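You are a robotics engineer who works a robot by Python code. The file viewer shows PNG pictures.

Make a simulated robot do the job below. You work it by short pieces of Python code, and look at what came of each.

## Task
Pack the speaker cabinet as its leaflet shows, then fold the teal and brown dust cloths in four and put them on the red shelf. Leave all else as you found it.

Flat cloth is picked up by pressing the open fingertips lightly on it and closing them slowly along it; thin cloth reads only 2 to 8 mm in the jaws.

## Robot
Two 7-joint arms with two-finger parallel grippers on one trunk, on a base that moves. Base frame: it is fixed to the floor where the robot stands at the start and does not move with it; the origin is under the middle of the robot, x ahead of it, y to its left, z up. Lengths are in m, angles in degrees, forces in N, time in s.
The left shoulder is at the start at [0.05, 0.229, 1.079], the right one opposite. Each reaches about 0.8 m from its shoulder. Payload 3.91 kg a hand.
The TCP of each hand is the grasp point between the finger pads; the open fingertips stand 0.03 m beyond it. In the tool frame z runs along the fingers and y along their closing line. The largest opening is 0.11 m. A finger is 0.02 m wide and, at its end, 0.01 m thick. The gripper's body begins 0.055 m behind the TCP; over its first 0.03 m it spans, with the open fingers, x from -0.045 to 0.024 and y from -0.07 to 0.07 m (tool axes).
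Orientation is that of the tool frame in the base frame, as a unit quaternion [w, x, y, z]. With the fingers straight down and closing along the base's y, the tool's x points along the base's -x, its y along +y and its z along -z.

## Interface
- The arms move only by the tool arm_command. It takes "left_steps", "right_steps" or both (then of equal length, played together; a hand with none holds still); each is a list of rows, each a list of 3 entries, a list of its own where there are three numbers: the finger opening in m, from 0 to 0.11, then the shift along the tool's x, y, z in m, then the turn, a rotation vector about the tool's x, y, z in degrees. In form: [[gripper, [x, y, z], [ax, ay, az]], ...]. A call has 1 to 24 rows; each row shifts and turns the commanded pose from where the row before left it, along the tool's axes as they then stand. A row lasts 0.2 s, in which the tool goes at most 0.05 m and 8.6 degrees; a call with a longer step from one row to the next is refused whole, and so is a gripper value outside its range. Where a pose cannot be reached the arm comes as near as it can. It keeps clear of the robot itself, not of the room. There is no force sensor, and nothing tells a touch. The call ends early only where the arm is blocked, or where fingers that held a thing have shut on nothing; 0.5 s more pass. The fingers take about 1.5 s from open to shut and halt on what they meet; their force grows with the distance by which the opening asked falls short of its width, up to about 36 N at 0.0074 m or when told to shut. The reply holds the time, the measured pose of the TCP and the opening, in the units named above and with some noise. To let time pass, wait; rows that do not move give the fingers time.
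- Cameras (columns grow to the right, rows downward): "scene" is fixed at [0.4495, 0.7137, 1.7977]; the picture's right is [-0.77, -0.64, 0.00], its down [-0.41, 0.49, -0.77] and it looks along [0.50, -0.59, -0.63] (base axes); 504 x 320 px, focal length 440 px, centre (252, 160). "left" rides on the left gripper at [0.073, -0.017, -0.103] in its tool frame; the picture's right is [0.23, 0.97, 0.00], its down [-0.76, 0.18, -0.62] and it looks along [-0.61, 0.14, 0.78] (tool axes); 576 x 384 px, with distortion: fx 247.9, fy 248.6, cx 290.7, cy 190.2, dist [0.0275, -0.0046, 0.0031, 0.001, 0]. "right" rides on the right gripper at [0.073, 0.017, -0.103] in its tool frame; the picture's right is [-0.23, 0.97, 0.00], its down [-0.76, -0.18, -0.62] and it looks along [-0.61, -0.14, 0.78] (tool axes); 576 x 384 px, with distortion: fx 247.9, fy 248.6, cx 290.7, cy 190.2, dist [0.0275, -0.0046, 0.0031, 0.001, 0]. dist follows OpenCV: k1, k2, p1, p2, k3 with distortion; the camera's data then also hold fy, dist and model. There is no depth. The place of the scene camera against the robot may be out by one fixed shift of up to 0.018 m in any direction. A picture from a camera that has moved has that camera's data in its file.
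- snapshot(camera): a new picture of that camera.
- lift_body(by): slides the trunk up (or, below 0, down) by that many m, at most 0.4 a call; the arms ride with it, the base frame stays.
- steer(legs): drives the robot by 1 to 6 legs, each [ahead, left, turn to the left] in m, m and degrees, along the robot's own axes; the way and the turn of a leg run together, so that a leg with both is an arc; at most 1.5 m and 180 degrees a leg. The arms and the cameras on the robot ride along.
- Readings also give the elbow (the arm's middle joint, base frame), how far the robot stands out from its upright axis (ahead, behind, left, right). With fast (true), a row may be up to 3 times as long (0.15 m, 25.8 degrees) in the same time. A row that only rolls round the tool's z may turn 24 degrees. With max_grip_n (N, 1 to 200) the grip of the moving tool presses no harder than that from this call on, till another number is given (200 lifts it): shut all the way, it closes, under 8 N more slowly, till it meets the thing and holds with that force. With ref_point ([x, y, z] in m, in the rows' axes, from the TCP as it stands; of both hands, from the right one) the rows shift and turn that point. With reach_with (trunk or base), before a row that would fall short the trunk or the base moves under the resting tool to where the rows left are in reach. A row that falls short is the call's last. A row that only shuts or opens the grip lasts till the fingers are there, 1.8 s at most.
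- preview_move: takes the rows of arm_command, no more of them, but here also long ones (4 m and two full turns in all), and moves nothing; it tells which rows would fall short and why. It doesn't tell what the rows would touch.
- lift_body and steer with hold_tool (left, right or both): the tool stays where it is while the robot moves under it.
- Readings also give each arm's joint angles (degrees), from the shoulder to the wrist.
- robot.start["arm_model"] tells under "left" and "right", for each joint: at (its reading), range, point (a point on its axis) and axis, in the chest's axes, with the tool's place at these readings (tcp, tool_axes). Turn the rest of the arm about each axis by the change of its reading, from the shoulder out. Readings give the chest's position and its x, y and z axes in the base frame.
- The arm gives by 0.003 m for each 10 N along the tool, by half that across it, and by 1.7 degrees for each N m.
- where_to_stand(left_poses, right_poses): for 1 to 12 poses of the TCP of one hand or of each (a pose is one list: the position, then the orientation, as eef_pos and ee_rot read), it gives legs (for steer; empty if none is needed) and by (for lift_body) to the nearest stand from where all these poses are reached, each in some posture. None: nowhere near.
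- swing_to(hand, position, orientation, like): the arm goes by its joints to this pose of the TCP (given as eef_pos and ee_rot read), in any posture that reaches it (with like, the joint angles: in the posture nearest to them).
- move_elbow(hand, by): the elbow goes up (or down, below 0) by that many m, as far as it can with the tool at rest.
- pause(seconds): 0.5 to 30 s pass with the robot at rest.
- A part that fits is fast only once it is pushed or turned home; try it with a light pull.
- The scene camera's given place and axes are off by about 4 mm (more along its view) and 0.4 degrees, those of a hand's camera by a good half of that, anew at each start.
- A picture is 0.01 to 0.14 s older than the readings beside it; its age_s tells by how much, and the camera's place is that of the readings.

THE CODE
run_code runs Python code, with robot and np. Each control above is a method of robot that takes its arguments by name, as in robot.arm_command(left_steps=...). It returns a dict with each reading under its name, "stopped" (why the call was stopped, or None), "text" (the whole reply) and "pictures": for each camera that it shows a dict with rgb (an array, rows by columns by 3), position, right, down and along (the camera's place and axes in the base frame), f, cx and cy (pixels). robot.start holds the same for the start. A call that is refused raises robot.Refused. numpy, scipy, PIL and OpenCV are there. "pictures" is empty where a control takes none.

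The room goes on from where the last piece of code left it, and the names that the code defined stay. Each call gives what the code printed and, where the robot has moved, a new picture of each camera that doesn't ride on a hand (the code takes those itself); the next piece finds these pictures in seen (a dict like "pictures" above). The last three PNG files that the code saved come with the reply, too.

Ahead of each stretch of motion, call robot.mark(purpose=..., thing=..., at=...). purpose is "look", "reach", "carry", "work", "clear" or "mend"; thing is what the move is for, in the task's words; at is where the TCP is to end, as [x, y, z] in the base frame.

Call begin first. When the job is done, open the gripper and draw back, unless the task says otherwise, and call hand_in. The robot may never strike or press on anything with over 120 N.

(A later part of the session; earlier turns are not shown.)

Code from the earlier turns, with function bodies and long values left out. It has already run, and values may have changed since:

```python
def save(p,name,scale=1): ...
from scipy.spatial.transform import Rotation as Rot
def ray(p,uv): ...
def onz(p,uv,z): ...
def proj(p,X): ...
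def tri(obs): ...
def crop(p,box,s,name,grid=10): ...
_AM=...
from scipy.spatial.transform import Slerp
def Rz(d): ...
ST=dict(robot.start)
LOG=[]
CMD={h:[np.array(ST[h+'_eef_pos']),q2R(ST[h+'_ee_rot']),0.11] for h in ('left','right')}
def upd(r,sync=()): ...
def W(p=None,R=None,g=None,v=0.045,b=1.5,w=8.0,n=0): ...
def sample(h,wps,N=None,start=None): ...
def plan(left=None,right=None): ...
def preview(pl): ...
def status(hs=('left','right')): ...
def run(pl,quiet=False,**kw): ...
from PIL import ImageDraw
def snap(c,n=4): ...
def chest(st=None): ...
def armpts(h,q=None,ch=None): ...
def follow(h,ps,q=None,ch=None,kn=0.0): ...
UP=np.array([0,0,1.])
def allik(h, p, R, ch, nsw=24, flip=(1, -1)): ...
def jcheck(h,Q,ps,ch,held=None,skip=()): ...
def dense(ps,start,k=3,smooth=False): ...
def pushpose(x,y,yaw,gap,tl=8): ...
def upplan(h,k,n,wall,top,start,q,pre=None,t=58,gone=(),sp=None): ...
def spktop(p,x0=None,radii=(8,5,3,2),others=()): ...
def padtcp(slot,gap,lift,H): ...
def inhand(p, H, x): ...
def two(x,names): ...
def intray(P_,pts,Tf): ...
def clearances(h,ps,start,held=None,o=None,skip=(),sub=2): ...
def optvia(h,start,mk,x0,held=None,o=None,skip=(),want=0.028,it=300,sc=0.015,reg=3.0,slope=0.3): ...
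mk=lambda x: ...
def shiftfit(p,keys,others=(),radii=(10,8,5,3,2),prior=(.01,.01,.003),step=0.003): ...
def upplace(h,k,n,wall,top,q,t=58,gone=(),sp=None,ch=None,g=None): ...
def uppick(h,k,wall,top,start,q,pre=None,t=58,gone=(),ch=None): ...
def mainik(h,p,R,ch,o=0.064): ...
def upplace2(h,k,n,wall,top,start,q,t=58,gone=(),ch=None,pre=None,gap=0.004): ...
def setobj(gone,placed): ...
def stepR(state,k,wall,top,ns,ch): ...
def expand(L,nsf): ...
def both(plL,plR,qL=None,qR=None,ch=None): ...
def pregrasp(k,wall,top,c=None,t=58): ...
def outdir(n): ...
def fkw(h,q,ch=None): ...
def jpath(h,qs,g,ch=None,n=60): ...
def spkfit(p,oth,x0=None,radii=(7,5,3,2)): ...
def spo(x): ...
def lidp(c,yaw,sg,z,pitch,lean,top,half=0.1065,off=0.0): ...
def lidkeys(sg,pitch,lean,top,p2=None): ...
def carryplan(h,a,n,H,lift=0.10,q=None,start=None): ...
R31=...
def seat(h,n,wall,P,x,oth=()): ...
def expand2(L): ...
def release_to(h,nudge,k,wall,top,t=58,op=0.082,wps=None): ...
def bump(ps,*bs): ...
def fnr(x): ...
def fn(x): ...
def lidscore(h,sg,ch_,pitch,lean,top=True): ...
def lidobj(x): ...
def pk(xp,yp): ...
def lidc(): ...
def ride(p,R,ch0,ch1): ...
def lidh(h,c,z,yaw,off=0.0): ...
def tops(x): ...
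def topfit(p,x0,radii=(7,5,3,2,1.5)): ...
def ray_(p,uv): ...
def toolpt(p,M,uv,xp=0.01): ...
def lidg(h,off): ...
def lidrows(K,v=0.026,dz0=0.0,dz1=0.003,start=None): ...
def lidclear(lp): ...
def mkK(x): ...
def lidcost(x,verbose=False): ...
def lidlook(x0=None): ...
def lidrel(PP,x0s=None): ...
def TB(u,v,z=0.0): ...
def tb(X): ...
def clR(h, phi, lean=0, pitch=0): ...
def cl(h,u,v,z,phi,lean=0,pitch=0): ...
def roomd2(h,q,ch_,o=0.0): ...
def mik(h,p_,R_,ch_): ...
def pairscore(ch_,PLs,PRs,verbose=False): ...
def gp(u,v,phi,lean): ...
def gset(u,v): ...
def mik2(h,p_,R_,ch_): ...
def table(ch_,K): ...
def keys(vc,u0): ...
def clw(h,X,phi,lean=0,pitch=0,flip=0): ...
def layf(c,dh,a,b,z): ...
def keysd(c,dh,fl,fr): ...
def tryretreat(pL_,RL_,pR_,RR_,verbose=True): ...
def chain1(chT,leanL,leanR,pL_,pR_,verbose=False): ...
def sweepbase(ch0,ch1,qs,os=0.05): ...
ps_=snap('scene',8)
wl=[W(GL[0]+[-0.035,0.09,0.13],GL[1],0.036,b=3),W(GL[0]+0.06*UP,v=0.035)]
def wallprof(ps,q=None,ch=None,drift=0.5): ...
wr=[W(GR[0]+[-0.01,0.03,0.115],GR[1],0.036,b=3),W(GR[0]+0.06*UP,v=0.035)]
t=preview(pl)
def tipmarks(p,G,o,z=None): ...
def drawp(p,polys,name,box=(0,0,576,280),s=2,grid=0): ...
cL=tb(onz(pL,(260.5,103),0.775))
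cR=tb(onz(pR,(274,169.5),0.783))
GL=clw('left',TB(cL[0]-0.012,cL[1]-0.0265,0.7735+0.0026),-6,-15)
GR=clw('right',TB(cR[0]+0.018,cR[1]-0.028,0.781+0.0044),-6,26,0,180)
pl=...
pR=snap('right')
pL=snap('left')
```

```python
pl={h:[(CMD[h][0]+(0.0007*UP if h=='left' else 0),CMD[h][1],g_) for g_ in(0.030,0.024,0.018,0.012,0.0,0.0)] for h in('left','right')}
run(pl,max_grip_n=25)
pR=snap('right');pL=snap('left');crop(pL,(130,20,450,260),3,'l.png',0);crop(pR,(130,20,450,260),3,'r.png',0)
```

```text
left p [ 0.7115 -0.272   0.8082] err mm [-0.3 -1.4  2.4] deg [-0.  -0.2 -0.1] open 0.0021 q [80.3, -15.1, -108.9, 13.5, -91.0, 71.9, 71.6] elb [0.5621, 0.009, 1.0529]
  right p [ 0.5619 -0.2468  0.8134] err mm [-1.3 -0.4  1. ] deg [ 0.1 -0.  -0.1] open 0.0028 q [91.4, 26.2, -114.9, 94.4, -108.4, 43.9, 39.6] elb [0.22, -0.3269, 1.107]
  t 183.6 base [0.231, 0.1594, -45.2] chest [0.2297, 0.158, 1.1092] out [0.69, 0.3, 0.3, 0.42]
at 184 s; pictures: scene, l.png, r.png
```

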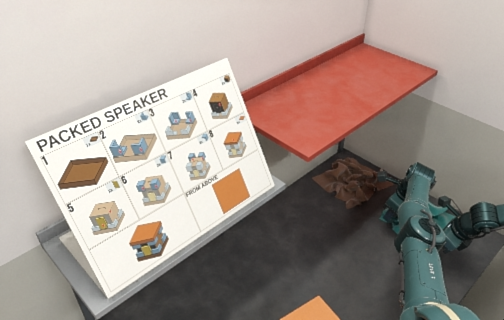

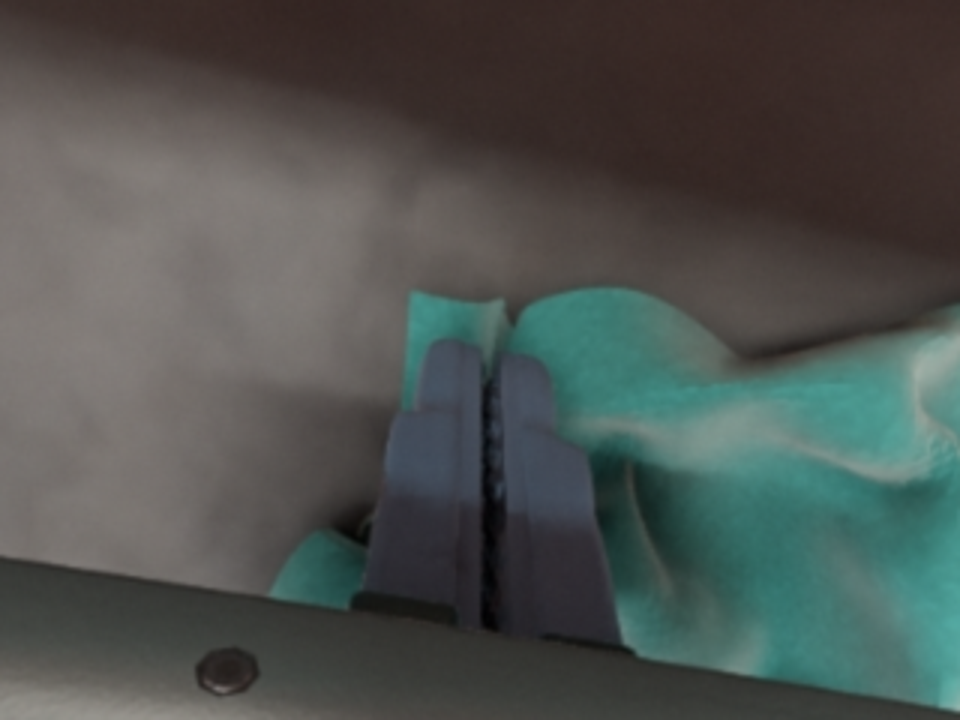

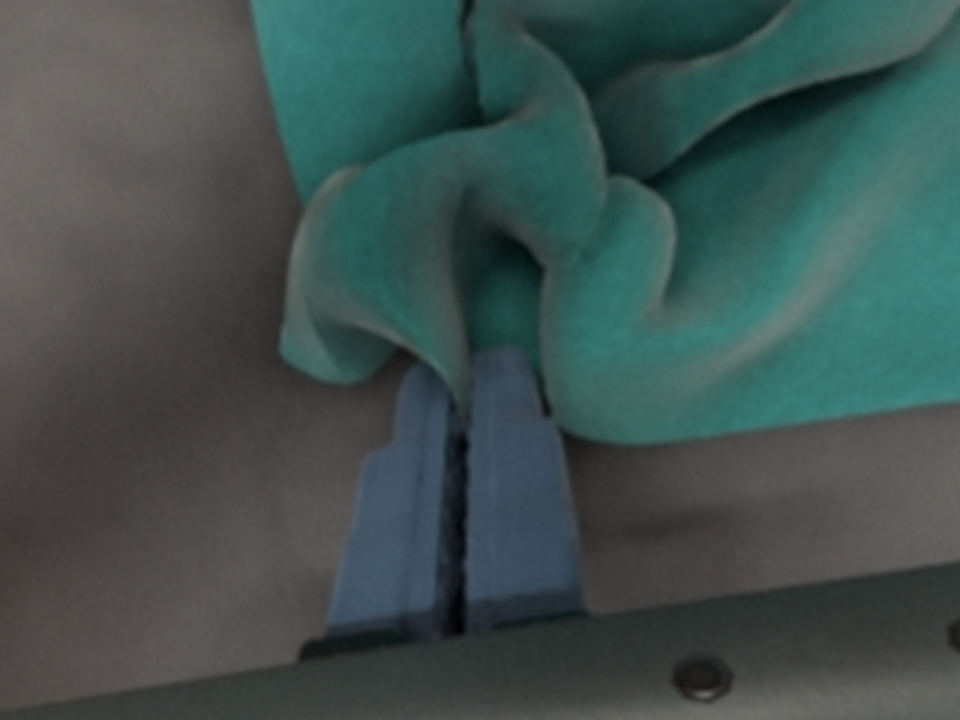

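```python
def tipof(h): return CMD[h][0]+0.03*CMD[h][1][:,2]
FLIP={'left':0,'right':180}
def hp(h,c,dh,a,w,z,lean,pitch=0): return clw(h,layf(c,dh,a,w/2*(1 if h=='left' else -1),z),dh+90,lean,pitch,FLIP[h])
def chainlay(c,dh,lL,lR,w=0.26,verbose=True):
    lean={'left':lL,'right':lR};out={}
    for h in lean:
        H0=hp(h,c,dh,0,0.22,1.085,lean[h],10);Rm=Slerp([0,1],Rot.from_matrix([CMD[h][1],H0[1]]))(0.45).as_matrix()
        mid=CMD[h][0]+(H0[0]-CMD[h][0])*np.array([0.55,0.5,0.45])
        K=[W(CMD[h][0]+0.03*UP,v=0.025,b=1.5),W(mid,Rm,b=4,v=0.03),W(*H0,v=0.03)];ps=sample(h,K,16)
        K2=[W(*hp(h,c,dh,0.02,w,1.02,lean[h],10)),W(*hp(h,c,dh,0.20,w,0.875,lean[h],25)),W(*hp(h,c,dh,0.12,w,0.85,lean[h],10)),W(*hp(h,c,dh,0.07,w,0.787,lean[h],0))]
        ps2=sample(h,K2,16,start=ps[-1]);Q,E=follow(h,ps+ps2);lo,hi=_AM[h]['rng'].T;m=np.minimum(Q-lo,hi-Q)[3:]
        out[h]=(ps,ps2,Q)
        if verbose: print('  ',h,'e %.3f'%E.max(),'m',round(m.min()),'j%d'%(m.min(0).argmin()+1),'at',m.min(1).argmin()+3,jcheck(h,Q,ps+ps2,chest(),None,('table',)),Q[15].round().astype(int).tolist(),Q[-1].round().astype(int).tolist())
    return out
for c,dh in ((TB(0.15,0.33)[:2],-35),(TB(0.13,0.37)[:2],-30),(TB(0.15,0.38)[:2],-30)):
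    for lL,lR in ((0,20),(-12,26)): print(tb(c).round(2),dh,lL,lR);o=chainlay(c,dh,lL,lR)
```

```text
[0.15 0.33] -35 0 20
   left e 0.000 m 9 j7 at 15 {'red': 0.048} [124, 41, -97, 105, -71, 96, 163] [95, 36, -116, 88, -85, 67, 150]
   right e 0.000 m 35 j3 at 3 {'rwall': 0.031} [116, 32, -93, 92, -62, 79, -41] [84, 21, -102, 66, -71, 64, -61]
[0.15 0.33] -35 -12 26
   left e 0.000 m 8 j7 at 15 {} [130, 32, -106, 101, -69, 100, 164] [100, 26, -126, 84, -82, 71, 155]
   right e 0.000 m 35 j3 at 3 {'rwall': 0.027} [113, 35, -91, 93, -60, 76, -44] [82, 23, -100, 65, -67, 63, -67]
[0.13 0.37] -30 0 20
   left e 0.000 m 4 j7 at 15 {} [141, 45, -112, 115, -62, 88, 168] [101, 43, -124, 103, -87, 62, 161]
   right e 0.000 m 35 j3 at 3 {'rwall': 0.032} [116, 32, -91, 97, -61, 78, -40] [85, 20, -104, 72, -72, 63, -59]
[0.13 0.37] -30 -12 26
   left e 0.000 m 1 j7 at 25 {} [145, 34, -119, 111, -59, 92, 169] [98, 36, -121, 99, -90, 75, 166]
   right e 0.000 m 35 j3 at 3 {'rwall': 0.028} [113, 35, -90, 97, -59, 75, -43] [82, 23, -101, 71, -68, 61, -65]
[0.15 0.38] -30 0 20
   left e 0.000 m 4 j7 at 15 {} [130, 50, -100, 114, -68, 97, 168] [100, 46, -122, 100, -87, 64, 157]
   right e 0.000 m 35 j3 at 3 {'rwall': 0.036} [115, 28, -91, 93, -62, 78, -40] [84, 16, -102, 67, -72, 64, -60]
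[0.15 0.38] -30 -12 26
   left e 0.000 m 3 j7 at 15 {} [137, 40, -111, 110, -65, 99, 169] [99, 38, -123, 97, -89, 74, 162]
   right e 0.000 m 35 j3 at 3 {'rwall': 0.032} [113, 30, -89, 94, -60, 75, -43] [81, 19, -100, 66, -68, 62, -65]
at 184 s; pictures: none, as the robot has not moved
```

```python
cT=TB(0.15,0.35)[:2];dhT=-40;LEAN={'left':5,'right':20}
o=chainlay(cT,dhT,5,20);pl={h:o[h][0] for h in o};print(wallprof(pl['right']));both(pl['left'],pl['right'])
print([round(np.linalg.norm(a[0]+0.03*a[1][:,2]-b[0]-0.03*b[1][:,2]),3) for a,b in zip(pl['left'],pl['right'])])
t=preview(pl);print(t)
```

```text
left e 0.000 m 17 j7 at 15 {'red': 0.034} [122, 48, -94, 107, -70, 94, 155] [90, 42, -109, 89, -87, 67, 141]
   right e 0.000 m 35 j3 at 3 {'rwall': 0.033} [118, 32, -93, 98, -64, 76, -30] [85, 24, -105, 76, -74, 59, -50]
[0.042, 0.04, 0.037, 0.035, 0.033, 0.032, 0.032, 0.031, 0.032, 0.032, 0.033, 0.035, 0.037, 0.039, 0.041, 0.044]
  arms apart 0.027 0
[np.float64(0.145), np.float64(0.143), np.float64(0.142), np.float64(0.143), np.float64(0.145), np.float64(0.149), np.float64(0.154), np.float64(0.16), np.float64(0.166), np.float64(0.172), np.float64(0.179), np.float64(0.186), np.float64(0.194), np.float64(0.202), np.float64(0.211), np.float64(0.22)]
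every row is in reach
at 184 s; pictures: scene
```

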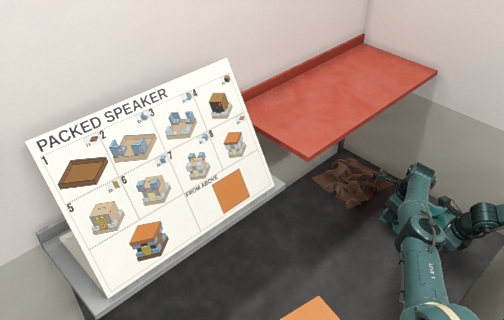

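```python
robot.mark(purpose='work',thing='teal dust cloth',at=pl['right'][-1][0].tolist())
run(pl);print('elbow-wall',tb(ST['right_elbow'])[1]+0.013)
pR=snap('right');pL=snap('left');ps_=snap('scene');save(pL,'l.png',2);save(pR,'r.png',2);crop(ps_,(304,120,504,320),5,'a.png',20)
```

```text
STOPPED stopped in row 7 (right hand): the arm was blocked; the commanded pose is now the measured one | time: 185.8
left_eef_pos: [0.6948, -0.1978, 0.899]
left_ee_rot: [0.034, 0.992, 0.072, 0.099]
left_opening: 0.0021
left_joint angles: [97.7, 13.2, -108.3, 68.8, -89.0, 76.4, 109.1]
left_elbow: [0.679, 0.105, 1.1441]
right_eef_pos: [0.5471, -0.2223, 0.9029]
right_ee_rot: [0.01, 0.973, 0.071, 0.22]
right_opening: 0.0028
right_joint angles: [100.8, 30.2, -109.9, 103.3, -96.8, 51.1, 23.1]
right_elbow: 
  left p [ 0.6948 -0.1978  0.899 ] err mm [  30.7 -183.1 -215.4] deg [ 12.6 -11.6 -39.8] open 0.0021 q [97.7, 13.2, -108.3, 68.8, -89.0, 76.4, 109.1] elb [0.679, 0.105, 1.1441]
  right p [ 0.5471 -0.2223  0.9029] err mm [  32.5  -29.  -209.9] deg [  8.9  -1.2 -41.6] open 0.0028 q [100.8, 30.2, -109.9, 103.3, -96.8, 51.1, 23.1] elb [0.197, -0.332, 1.1539]
  t 185.8 base [0.2308, 0.1593, -45.3] chest [0.2291, 0.1588, 1.1094] out [0.63, 0.3, 0.35, 0.43]
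elbow-wall 0.09489326833791481
at 186 s; pictures: scene, l.png, r.png, a.png
```

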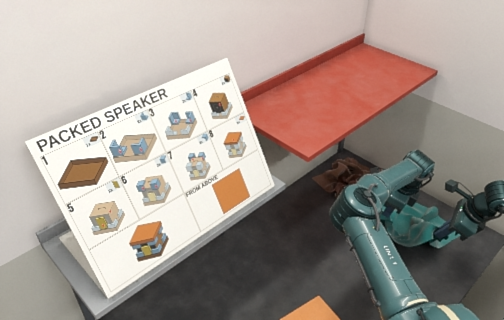

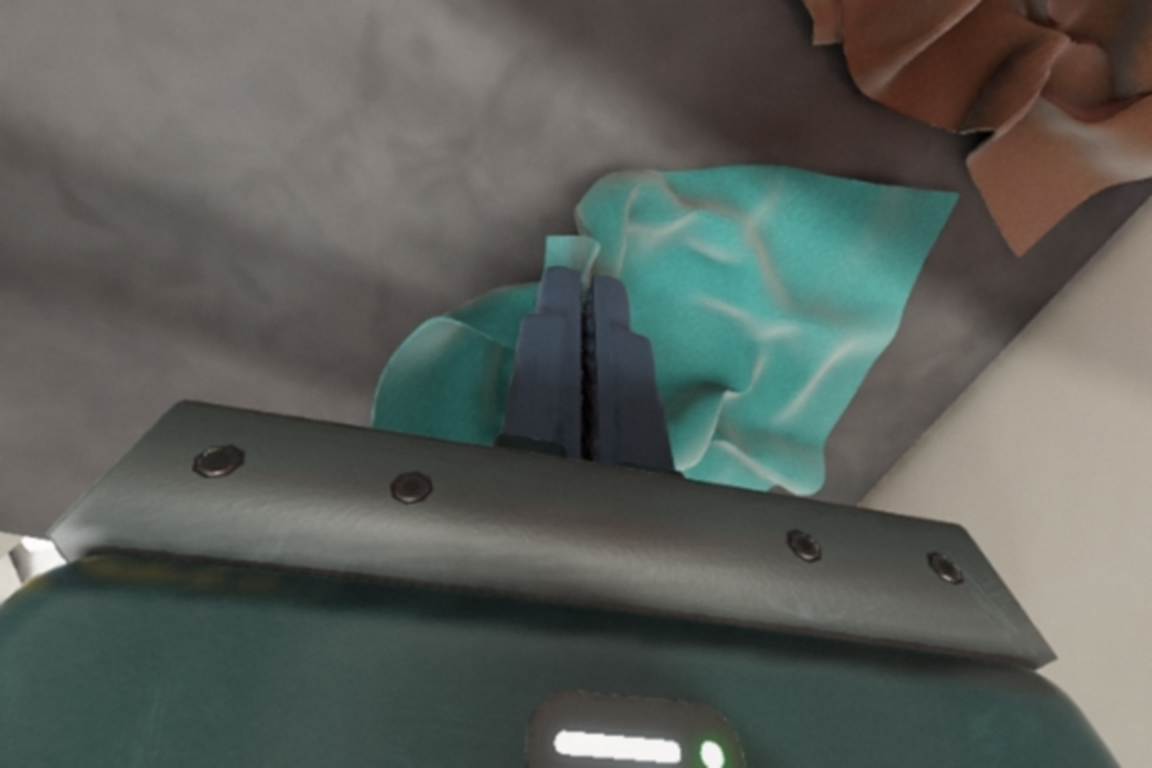

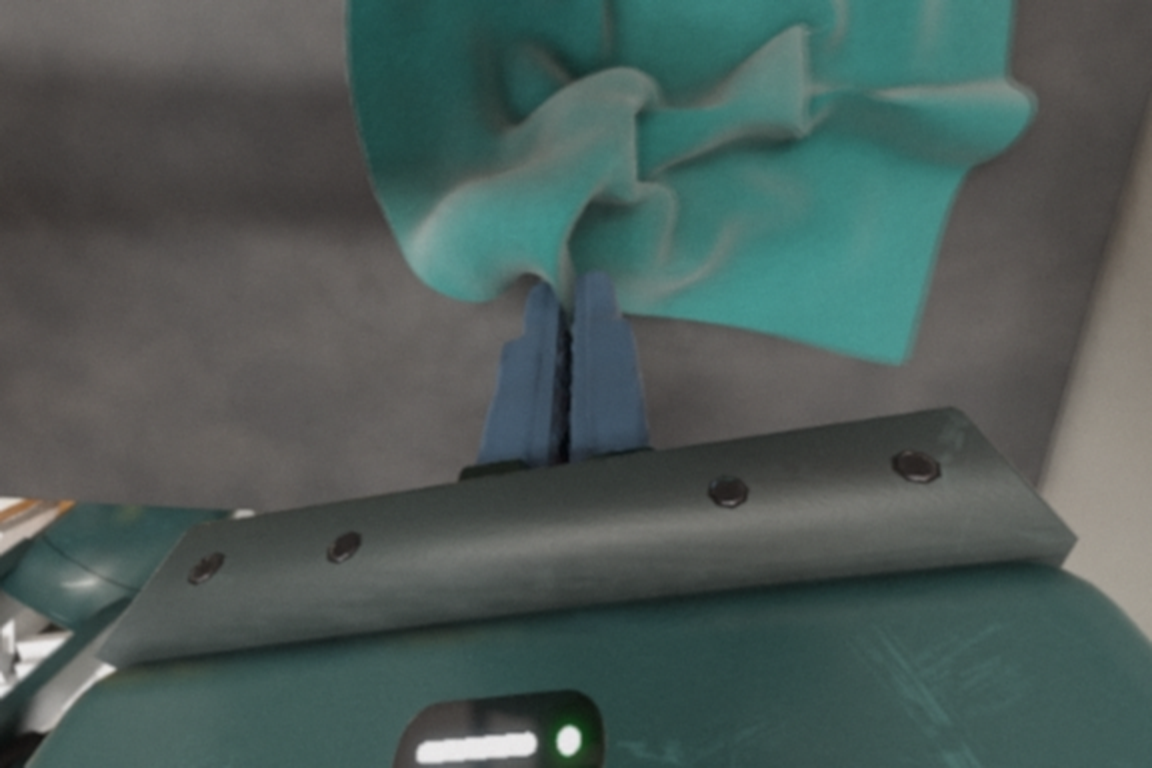

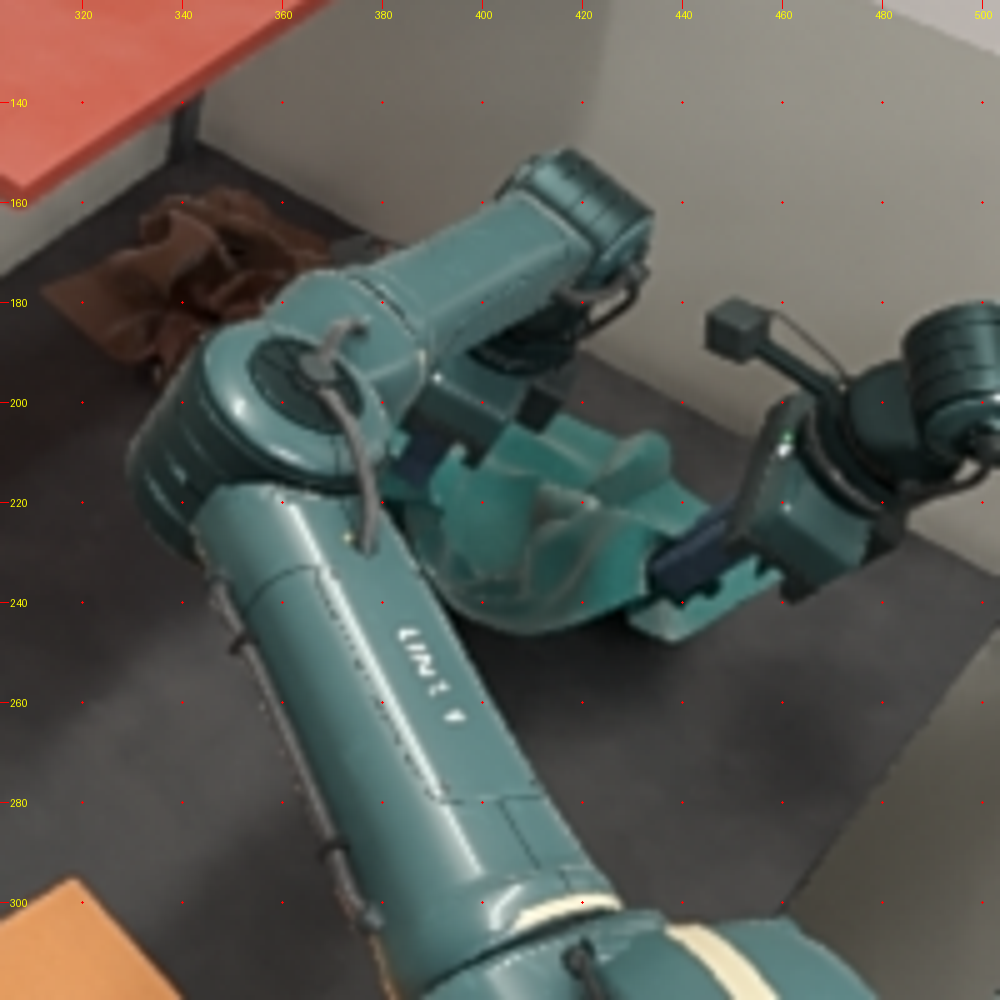

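```python
CMD['left'][2]=0.0;CMD['right'][2]=0.0;ch=chest()
print([k for k in ST.keys()]);print(LOG[-1][1]['right'][6][0],LOG[-1][1]['left'][6][0])
for m,q in allik('right',CMD['right'][0],CMD['right'][1],ch,nsw=48,flip=(1,)):
    el=armpts('right',q,ch)[2][3]
    if el[2]>1.1: print(round(m),q.round().astype(int).tolist(),el.round(3),'wall',round(tb(el)[1]+0.013,3))
# wall line check from the wall/table junction in the present pictures
for p_,uvs,z in((pL,((431,251),(575,101)),0.775),(pR,((521,243),(574,25)),0.781)):
    print([tb(onz(p_,uv,z)).round(3).tolist() for uv in uvs])
```

```text
['stopped', 'text', 'time', 'left_eef_pos', 'left_ee_rot', 'left_opening', 'left_joint angles', 'left_elbow', 'right_eef_pos', 'right_ee_rot', 'right_opening', 'right_joint angles', 'right_elbow', 'trunk travel left (down, up)', 'robot x, y, heading', 'stands out', 'chest position', 'chest axes', 'pictures', 'arm_model', "left joints allow a turn about the tool's z of", "right joints allow a turn about the tool's z of", 'stopped in row 7 (right hand)']
[ 0.53973746 -0.22281963  0.93919128] [ 0.68964465 -0.16133409  0.9320856 ]
5 [125, 14, -142, 103, -70, 23, 18] [ 0.241 -0.264  1.271] wall 0.167
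10 [121, 18, -137, 103, -78, 29, 22] [ 0.23  -0.283  1.251] wall 0.147
17 [116, 22, -130, 103, -84, 34, 23] [ 0.219 -0.3    1.229] wall 0.129
23 [111, 25, -124, 103, -89, 40, 24] [ 0.21  -0.314  1.204] wall 0.114
31 [106, 28, -116, 103, -93, 46, 24] [ 0.202 -0.324  1.178] wall 0.103
39 [100, 31, -108, 103, -97, 52, 23] [ 0.195 -0.332  1.15 ] wall 0.095
41 [93, 32, -100, 103, -101, 58, 22] [ 0.19  -0.336  1.121] wall 0.09
[[0.194, 0.002, 0.775], [0.408, 0.001, 0.775]]
[[0.043, 0.004, 0.781], [0.234, 0.01, 0.781]]
at 186 s; pictures: none, as the robot has not moved
```

```python
print(ST['text'])
# stored pictures that look along the right wall
for nm in ('R31','R30','PC3','R29','L21'):
    p_=globals().get(nm)
    if p_ is not None:
        X=np.array([0.19,-0.427,1.17]);dd=(X-p_['position'])@p_['along'];print(nm,round(dd,2),proj(p_,X).round())
Xs=[np.array([[TB(u,-0.013,z) for u in np.linspace(-0.6,0.0,13)]])[0] for z in(0.0,1.0,1.17,1.3)]+[np.array([TB(-0.24,-0.013,z) for z in np.linspace(0,1.5,16)])]
drawp(R31,Xs,'a.png',(0,100,576,300),3)
```

```text
time: 185.8
left_eef_pos: [0.6948, -0.1978, 0.899]
left_ee_rot: [0.034, 0.992, 0.072, 0.099]
left_opening: 0.0021
left_joint angles: [97.7, 13.2, -108.3, 68.8, -89.0, 76.4, 109.1]
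left_elbow: [0.679, 0.105, 1.1441]
right_eef_pos: [0.5471, -0.2223, 0.9029]
right_ee_rot: [0.01, 0.973, 0.071, 0.22]
right_opening: 0.0028
right_joint angles: [100.8, 30.2, -109.9, 103.3, -96.8, 51.1, 23.1]
right_elbow: [0.197, -0.332, 1.1539]
left joints allow a turn about the tool's z of: [280.0, -60.0]
right joints allow a turn about the tool's z of: [150.0, -190.0]
trunk travel left (down, up): [-0.329, 0.174]
robot x, y, heading: [0.2308, 0.1593, -45.3]
stands out: [0.63, 0.3, 0.35, 0.43]
chest position: [0.2291, 0.1588, 1.1094]
chest axes: [[0.7052, -0.709, 0.0018], [0.709, 0.7053, -0.0002], [-0.0011, 0.0014, 1.0]]
stopped in row 7 (right hand): the arm was blocked; the commanded pose is now the measured one
R31 0.83 [302. 321.]
R30 0.04 [-5285.  1444.]
PC3 0.29 [-150.  536.]
R29 -0.07 [37639021.  6298752.]
L21 0.49 [799. 501.]
at 186 s; pictures: a.png
```

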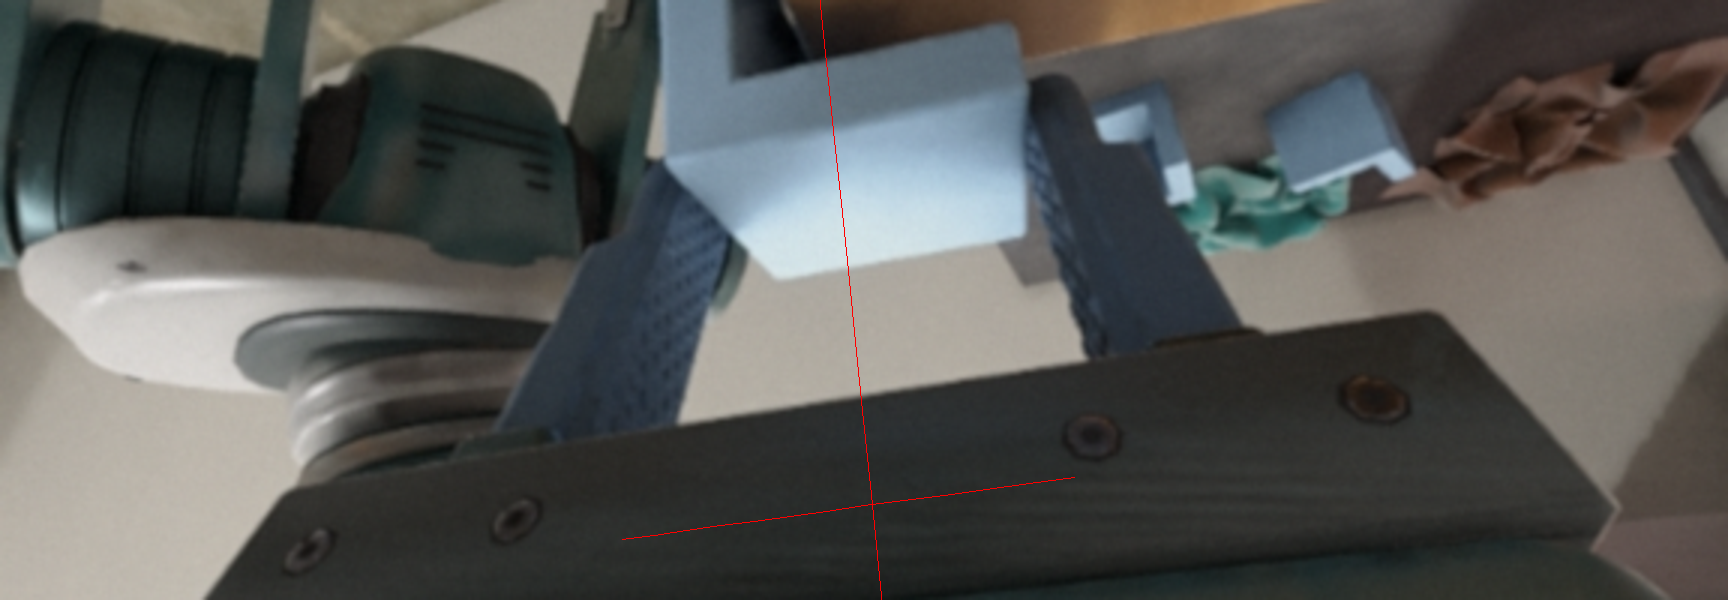

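```python
robot.mark(purpose='mend',thing='teal dust cloth',at=CMD['right'][0].tolist())
r=robot.move_elbow(hand='right',by=0.08);print(r['stopped']);upd(r,('left','right'));CMD['left'][2]=0.0;CMD['right'][2]=0.0;status();print('elbow-wall',tb(ST['right_elbow'])[1]+0.013)
def chainlay(c,dh,lL,lR,w=0.26,verbose=True,n1=11):
    lean={'left':lL,'right':lR};out={}
    for h in lean:
        H0=hp(h,c,dh,0,0.22,1.085,lean[h],10);Rm=Slerp([0,1],Rot.from_matrix([CMD[h][1],H0[1]]))(0.45).as_matrix()
        mid=CMD[h][0]+(H0[0]-CMD[h][0])*np.array([0.55,0.55,0.45])
        K=[W(mid,Rm,b=4,v=0.03),W(*H0,v=0.03)];ps=sample(h,K,n1)
        K2=[W(*hp(h,c,dh,0.02,w,1.02,lean[h],10)),W(*hp(h,c,dh,0.20,w,0.875,lean[h],25)),W(*hp(h,c,dh,0.12,w,0.85,lean[h],10)),W(*hp(h,c,dh,0.07,w,0.787,lean[h],0))]
        ps2=sample(h,K2,16,start=ps[-1]);Q,E=follow(h,ps+ps2);lo,hi=_AM[h]['rng'].T;m=np.minimum(Q-lo,hi-Q)
        out[h]=(ps,ps2,Q)
        if verbose: print('  ',h,'e %.3f'%E.max(),'m',round(m.min()),'j%d'%(m.min(0).argmin()+1),'at',m.min(1).argmin(),jcheck(h,Q,ps+ps2,chest(),None,('table',)),Q[n1-1].round().astype(int).tolist(),Q[-1].round().astype(int).tolist())
    return out
o=chainlay(cT,dhT,5,20);print(wallprof(o['right'][0]+o['right'][1],drift=0.7))
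```

```text
None
  left p [ 0.6961 -0.1983  0.8977] err mm [0. 0. 0.] deg [0. 0. 0.] open 0.0021 q [97.7, 13.3, -108.3, 68.8, -89.0, 76.4, 109.1] elb [0.68, 0.1059, 1.1439]
  right p [ 0.5484 -0.2235  0.9019] err mm [0. 0. 0.] deg [0. 0. 0.] open 0.0028 q [116.8, 21.8, -131.0, 103.1, -83.0, 33.6, 22.4] elb [0.2201, -0.2998, 1.2302]
  t 187.5 base [0.231, 0.1593, -45.2] chest [0.23, 0.1575, 1.1095] out [0.63, 0.3, 0.35, 0.4]
elbow-wall 0.129331480870256
   left e 0.000 m 18 j7 at 10 {'red': 0.034} [125, 48, -97, 107, -69, 92, 154] [92, 42, -111, 89, -85, 66, 141]
   right e 0.000 m 20 j3 at 0 {'rwall': 0.048} [127, 31, -105, 98, -55, 69, -35] [92, 22, -116, 76, -64, 53, -52]
[0.061, 0.059, 0.057, 0.056, 0.055, 0.054, 0.054, 0.055, 0.056, 0.058, 0.06, 0.052, 0.046, 0.043, 0.042, 0.042, 0.043, 0.045, 0.049, 0.054, 0.057, 0.058, 0.056, 0.053, 0.05, 0.049, 0.049]
at 188 s; pictures: scene
```

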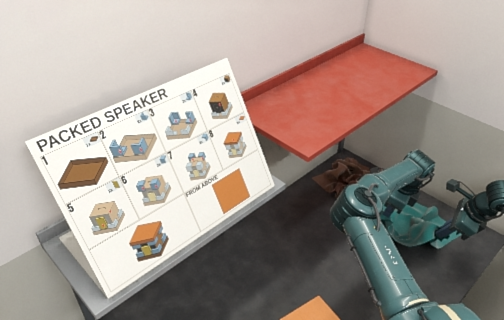

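```python
for (u_,v_),dh,lL,lR in (((0.15,0.39),-40,5,20),((0.16,0.41),-40,5,15),((0.16,0.41),-40,5,8),((0.17,0.43),-42,5,15)):
    print(u_,v_,dh,lL,lR);o=chainlay(TB(u_,v_)[:2],dh,lL,lR);w_=wallprof(o['right'][0]+o['right'][1],drift=0.7);print('   wall',min(w_[:11]),min(w_[11:]))
```

```text
0.15 0.39 -40 5 20
   left e 0.000 m 19 j7 at 10 {'red': 0.034} [127, 55, -97, 113, -68, 94, 153] [93, 49, -113, 96, -87, 65, 140]
   right e 0.000 m 20 j3 at 0 {} [128, 28, -104, 101, -56, 67, -28] [93, 20, -117, 81, -67, 50, -45]
   wall 0.062 0.05
0.16 0.41 -40 5 15
   left e 0.000 m 19 j6 at 10 {'red': 0.025, 'grey': 0.041} [128, 59, -97, 113, -68, 96, 150] [93, 52, -114, 97, -87, 65, 138]
   right e 0.000 m 20 j3 at 0 {} [130, 21, -104, 98, -56, 70, -24] [95, 13, -118, 79, -69, 52, -38]
   wall 0.065 0.071
0.16 0.41 -40 5 8
   left e 0.000 m 19 j6 at 10 {'red': 0.025, 'grey': 0.041} [128, 59, -97, 113, -68, 96, 150] [93, 52, -114, 97, -87, 65, 138]
   right e 0.000 m 20 j3 at 0 {} [132, 16, -105, 95, -57, 75, -23] [97, 9, -121, 77, -70, 56, -35]
   wall 0.067 0.089
0.17 0.43 -42 5 15
   left e 0.000 m 18 j6 at 10 {'red': 0.014, 'grey': 0.024, 'leaf': 0.045} [128, 62, -98, 113, -69, 97, 145] [94, 54, -115, 96, -86, 65, 133]
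   right e 0.000 m 20 j3 at 0 {} [130, 18, -103, 97, -57, 69, -19] [95, 11, -119, 80, -70, 51, -33]
   wall 0.066 0.081
at 188 s; pictures: none, as the robot has not moved
```

```python
cT=TB(0.14,0.41)[:2];dhT=-40;LEAN={'left':5,'right':15}
o=chainlay(cT,dhT,5,15);pl={h:o[h][0] for h in o};print(wallprof(pl['right'],drift=0.7));both(pl['left'],pl['right']);t=preview(pl);print(t)
if 'every row is in reach' in t:
    robot.mark(purpose='work',thing='teal dust cloth',at=pl['right'][-1][0].tolist())
    run(pl);print('elbow-wall',tb(ST['right_elbow'])[1]+0.013)
    pR=snap('right');pL=snap('left');ps_=snap('scene');save(pL,'l.png',2);save(pR,'r.png',2);crop(ps_,(304,120,504,320),5,'a.png',20)
```

```text
left e 0.000 m 18 j7 at 10 {'red': 0.042} [128, 59, -97, 117, -67, 95, 154] [94, 53, -115, 101, -88, 65, 142]
   right e 0.000 m 20 j3 at 0 {} [131, 24, -104, 102, -56, 69, -23] [96, 16, -120, 85, -71, 50, -36]
[0.065, 0.065, 0.066, 0.068, 0.069, 0.071, 0.073, 0.076, 0.079, 0.082, 0.087]
  arms apart 0.046 0
every row is in reach
  left p [0.6605 0.0466 1.114 ] err mm [ 0.1  0.6 -0.4] deg [-0.1  0.1  0.2] open 0.0021 q [127.8, 58.7, -96.1, 116.7, -67.2, 95.4, 154.4] elb [0.708, 0.3631, 1.216]
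  right p [ 0.5126 -0.1282  1.1133] err mm [ 0.2  2.4 -0.2] deg [-0.3 -0.1 -0.3] open 0.0028 q [130.7, 23.9, -102.9, 102.8, -57.1, 69.8, -21.6] elb [0.1849, -0.2741, 1.2961]
  t 190.4 base [0.231, 0.1593, -45.2] chest [0.2301, 0.1578, 1.1091] out [0.45, 0.3, 0.55, 0.39]
elbow-wall 0.15121129167419925
at 192 s; pictures: scene, l.png, r.png, a.png
```

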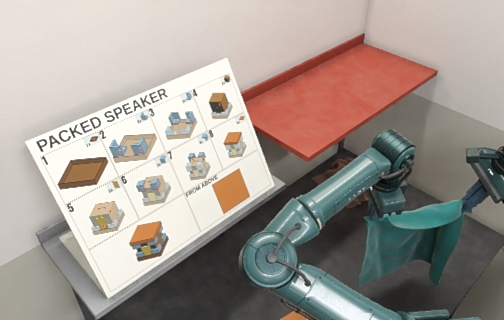

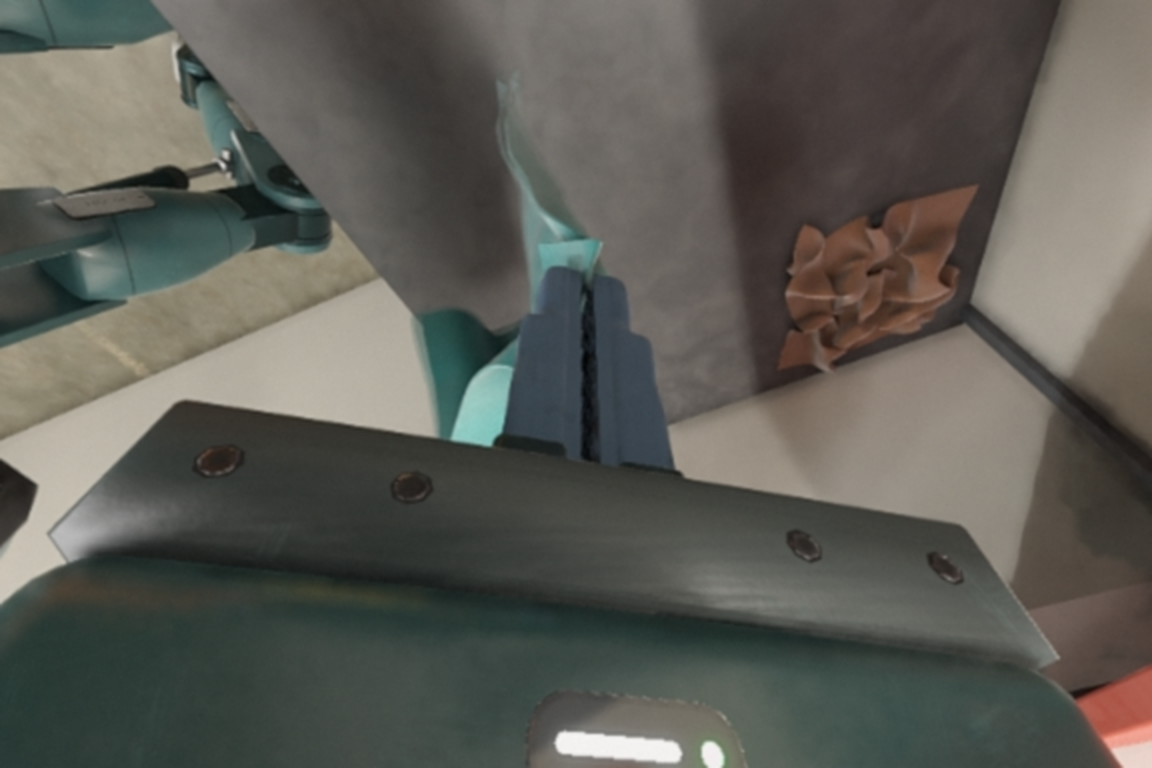

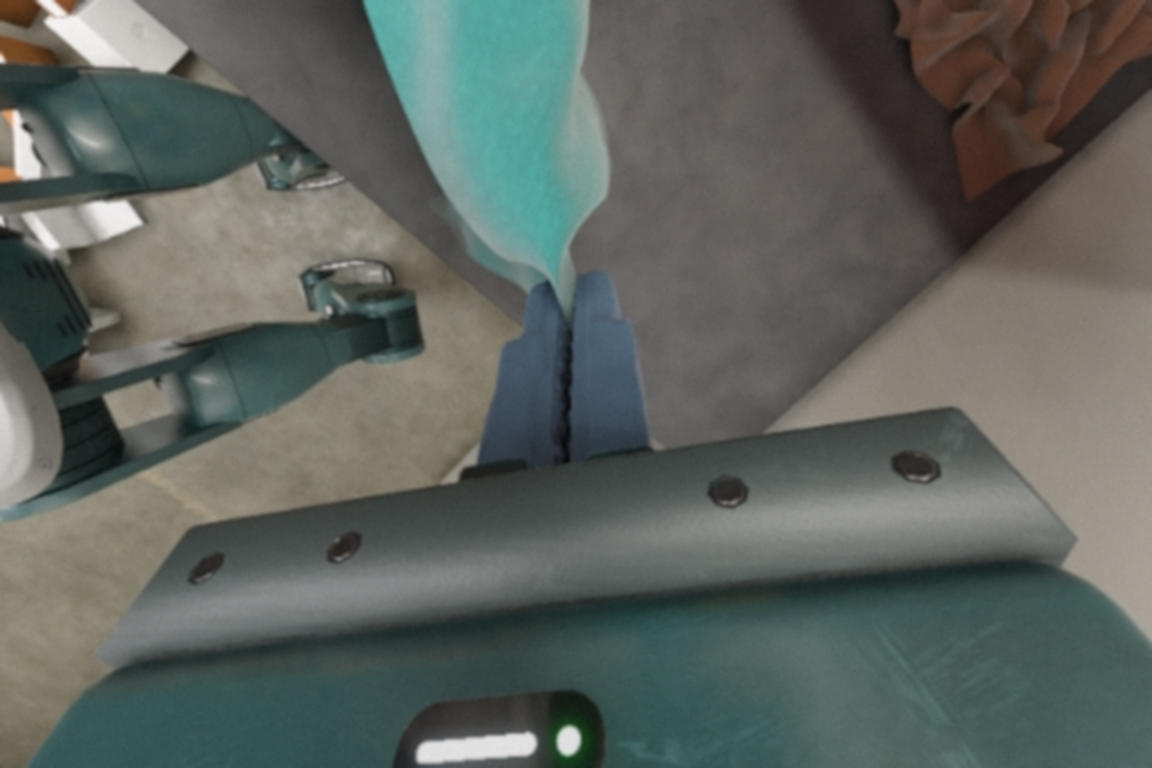

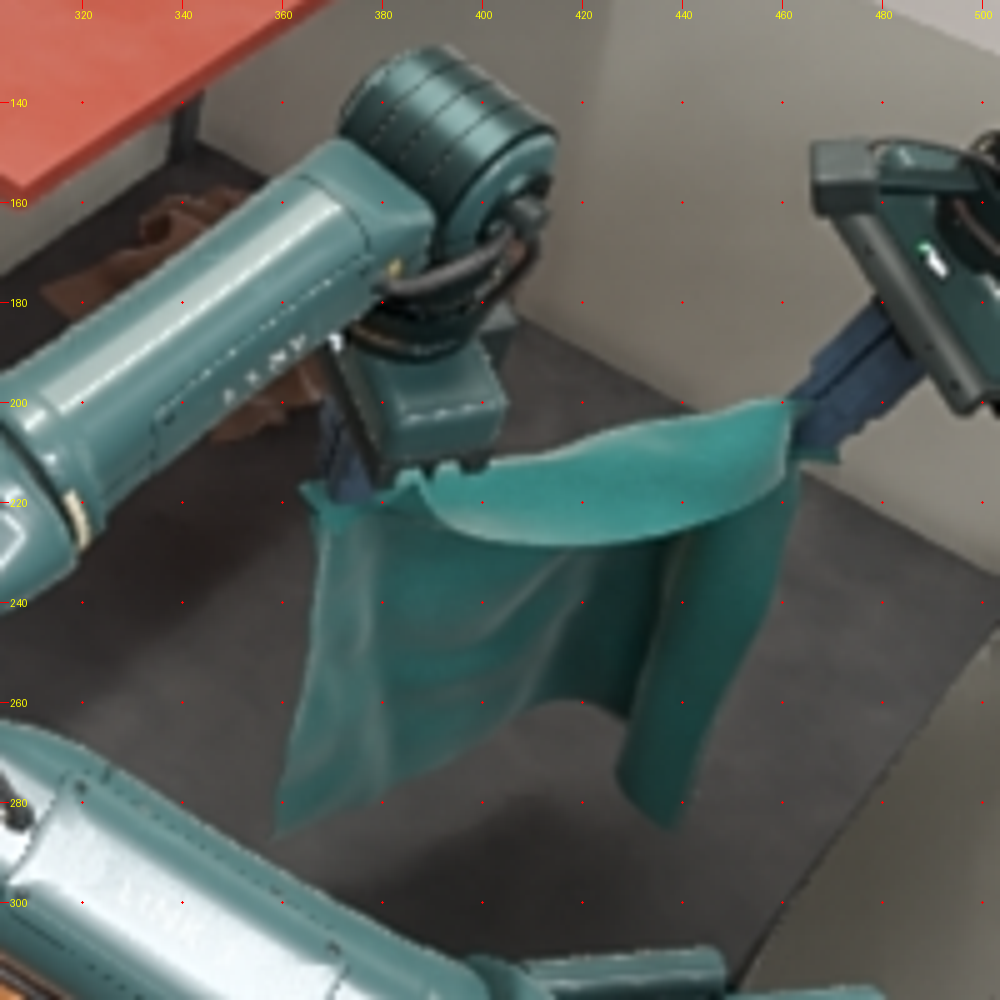

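```python
pR=snap('right',2);pL=snap('left',2);ps_=snap('scene',4);crop(pL,(190,20,330,230),5,'l.png',20);crop(pR,(170,0,330,180),5,'r.png',20);crop(ps_,(350,190,480,295),9,'a.png',10)
def lf(X): X=np.asarray(X);return np.r_[(Rz(-dhT)@np.r_[X[:2]-cT,0])[:2],X[2]]
print(lf(tipof('left')),lf(tipof('right')),proj(ps_,tipof('left')),proj(ps_,tipof('right')))
```

```text
[-3.49623865e-17  1.10000000e-01  1.08500000e+00] [ 2.80234926e-17 -1.10000000e-01  1.08500000e+00] [372.82033698 216.03166818] [466.12541442 204.23184221]
at 194 s; pictures: l.png, r.png, a.png
```

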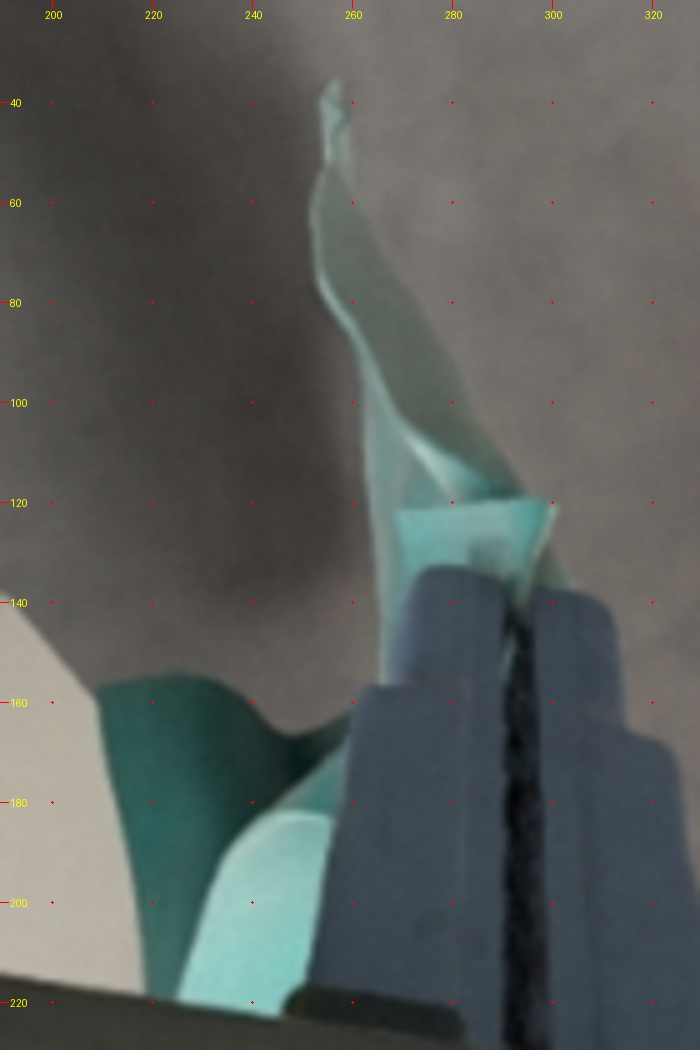

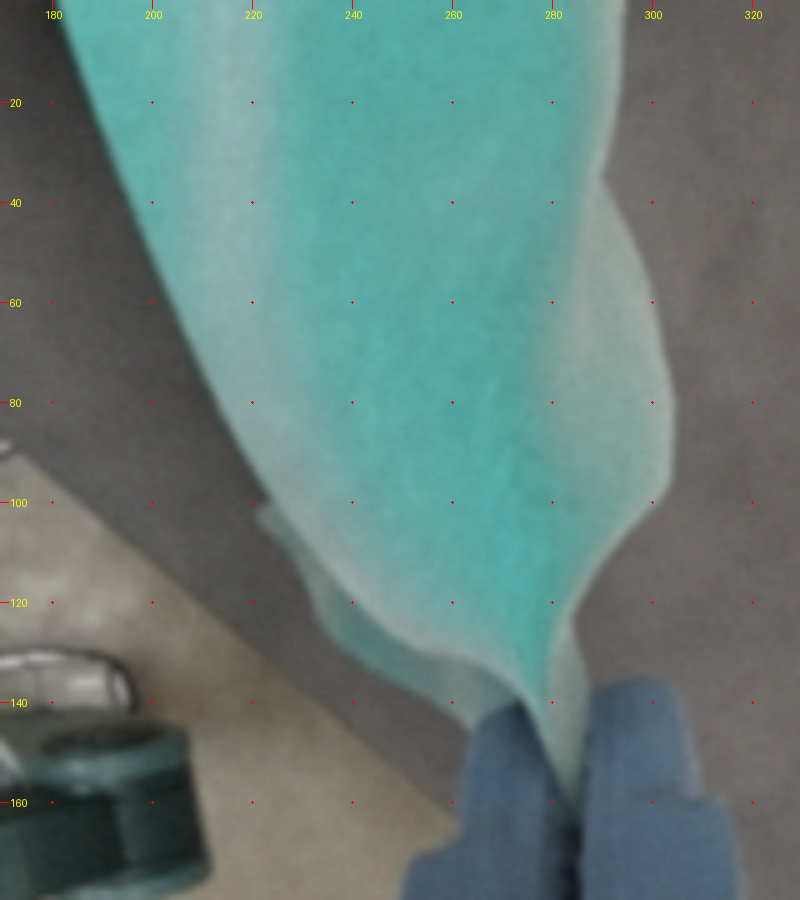

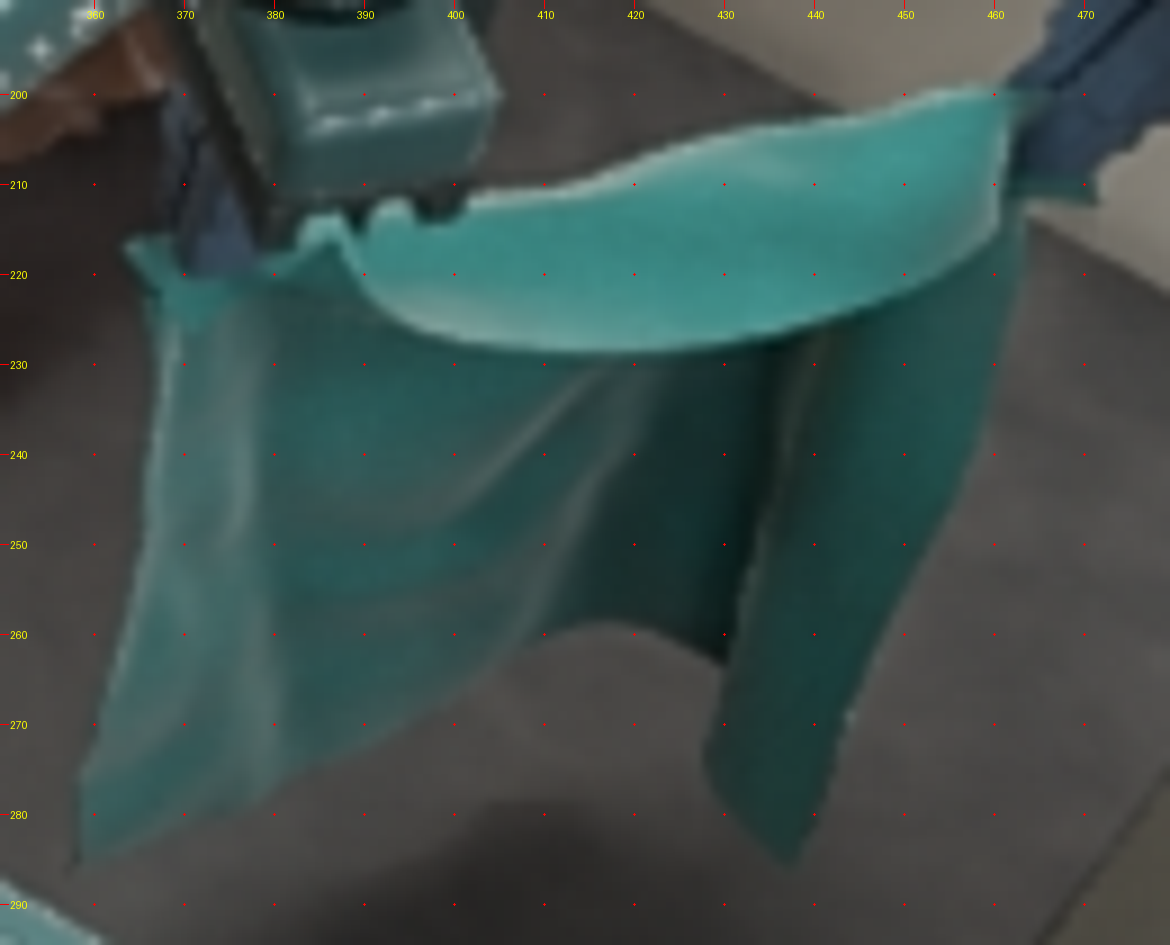

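```python
for nm,obs in (('BL',[(ps_,(358,286)),(pL,(256,35))]),('BR',[(ps_,(437.5,286)),(pL,(209,158)),(pR,(221,102))]),('valley',[(ps_,(421,259)),(pL,(247,167))]),('crest',[(ps_,(428,275)),(pL,(224,154))])):
    X,e=tri([(a,np.array(b,float)) for a,b in obs]);print(nm,lf(X).round(3),e)
def ona(p_,uv,a):
    v=ray(p_,np.array(uv,float));o=np.array(p_['position']);n=Rz(dhT)[:,0];t=(a-(o-np.r_[cT,0])@n)/(v@n);return lf(o+v*t)
for uv in((366,217),(385,213),(402,211),(414,210),(430,204),(445,202),(455,199),(463,200),(471,211)): print(uv,ona(ps_,uv,0.0).round(3),ona(ps_,uv,0.008).round(3))
for uv in((380,278),(395,270),(407,262)): print(uv,ona(ps_,uv,0.0).round(3))
```

```text
BL [-0.006  0.105  0.833] [array([-0.5,  0. ]), array([-0.3,  0.9])]
BR [-0.061 -0.073  0.869] [array([0. , 0.2]), array([-0.6,  0.4]), array([ 0.8, -0.6])]
valley [-0.003 -0.049  0.908] [array([ 0.5, -0.6]), array([-0.3, -1.3])]
crest [-0.037 -0.054  0.882] [array([-0.9,  0.7]), array([0.3, 1.7])]
(366, 217) [-0.     0.126  1.085] [0.008 0.121 1.075]
(385, 213) [-0.     0.083  1.09 ] [0.008 0.078 1.081]
(402, 211) [0.    0.044 1.089] [0.008 0.038 1.08 ]
(414, 210) [-0.     0.015  1.088] [0.008 0.009 1.078]
(430, 204) [ 0.    -0.019  1.101] [ 0.008 -0.025  1.092]
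(445, 202) [ 0.    -0.054  1.101] [ 0.008 -0.061  1.092]
(455, 199) [ 0.    -0.076  1.107] [ 0.008 -0.083  1.098]
(463, 200) [-0.    -0.097  1.1  ] [ 0.008 -0.105  1.091]
(471, 211) [-0.    -0.131  1.06 ] [ 0.008 -0.139  1.05 ]
(380, 278) [0.    0.045 0.844]
(395, 270) [-0.    0.01  0.87]
(407, 262) [-0.    -0.015  0.897]
at 194 s; pictures: none, as the robot has not moved
```

```python
def curve(pts,n=200):
    pts=np.array(pts,float);s=np.r_[0,np.cumsum(np.linalg.norm(np.diff(pts,axis=0),axis=1))];t=np.linspace(0,s[-1],n);return np.c_[np.interp(t,s,pts[:,0]),np.interp(t,s,pts[:,1])]
def stereo(pa,A_,pb,B_):
    B_=curve(B_);out=[]
    for uv in A_:
        r_=[tri([(pa,np.array(uv,float)),(pb,b)]) for b in B_];e=[np.linalg.norm(x[1]) for x in r_];i=int(np.argmin(e));out.append(r_[i][0]);print(uv,B_[i].round(),lf(r_[i][0]).round(3),round(e[i],1))
    return np.array(out)
sc_edge=[(372,224),(380,219),(387,214),(389,218),(392,223),(400,227),(415,228.5),(430,228),(445,224),(455,219),(460,214),(461,205),(463,200)]
E1=stereo(pR,[(277,138),(270,133),(255,128),(240,117),(225,100),(210,75),(195,37),(182,0)],ps_,sc_edge)
E2=stereo(pL,[(225,220),(229,203),(234,190),(243,184),(258,170)],ps_,sc_edge[:9])
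E3=stereo(pR,[(283,122),(289,80),(289,35),(294,0)],ps_,[(385,213),(402,211),(414,210),(430,204),(445,202),(455,199),(463,200)])
```

```text
(277, 138) [460. 214.] [-0.004 -0.102  1.059] 1.2
(270, 133) [460. 214.] [-0.009 -0.097  1.064] 0.4
(255, 128) [460. 214.] [-0.016 -0.09   1.073] 1.2
(240, 117) [460. 211.] [-0.022 -0.081  1.092] 0.0
(225, 100) [456. 218.] [-0.029 -0.072  1.077] 0.1
(210, 75) [450. 221.] [-0.033 -0.057  1.074] 0.0
(195, 37) [442. 225.] [-0.035 -0.038  1.068] 0.2
(182, 0) [434. 227.] [-0.036 -0.02   1.065] 0.3
(225, 220) [417. 228.] [-0.033  0.017  1.064] 0.0
(229, 203) [405. 227.] [-0.031  0.047  1.071] 0.0
(234, 190) [392. 223.] [-0.029  0.08   1.089] 0.3
(243, 184) [382. 217.] [-0.026  0.104  1.108] 0.2
(258, 170) [380. 219.] [-0.017  0.102  1.094] 0.3
(283, 122) [460. 200.] [-1.000e-03 -8.800e-02  1.104e+00] 0.2
(289, 80) [449. 201.] [ 0.007 -0.07   1.096] 0.2
(289, 35) [438. 203.] [ 0.013 -0.05   1.086] 0.4
(294, 0) [430. 204.] [ 0.02  -0.034  1.078] 0.1
at 194 s; pictures: none, as the robot has not moved
```

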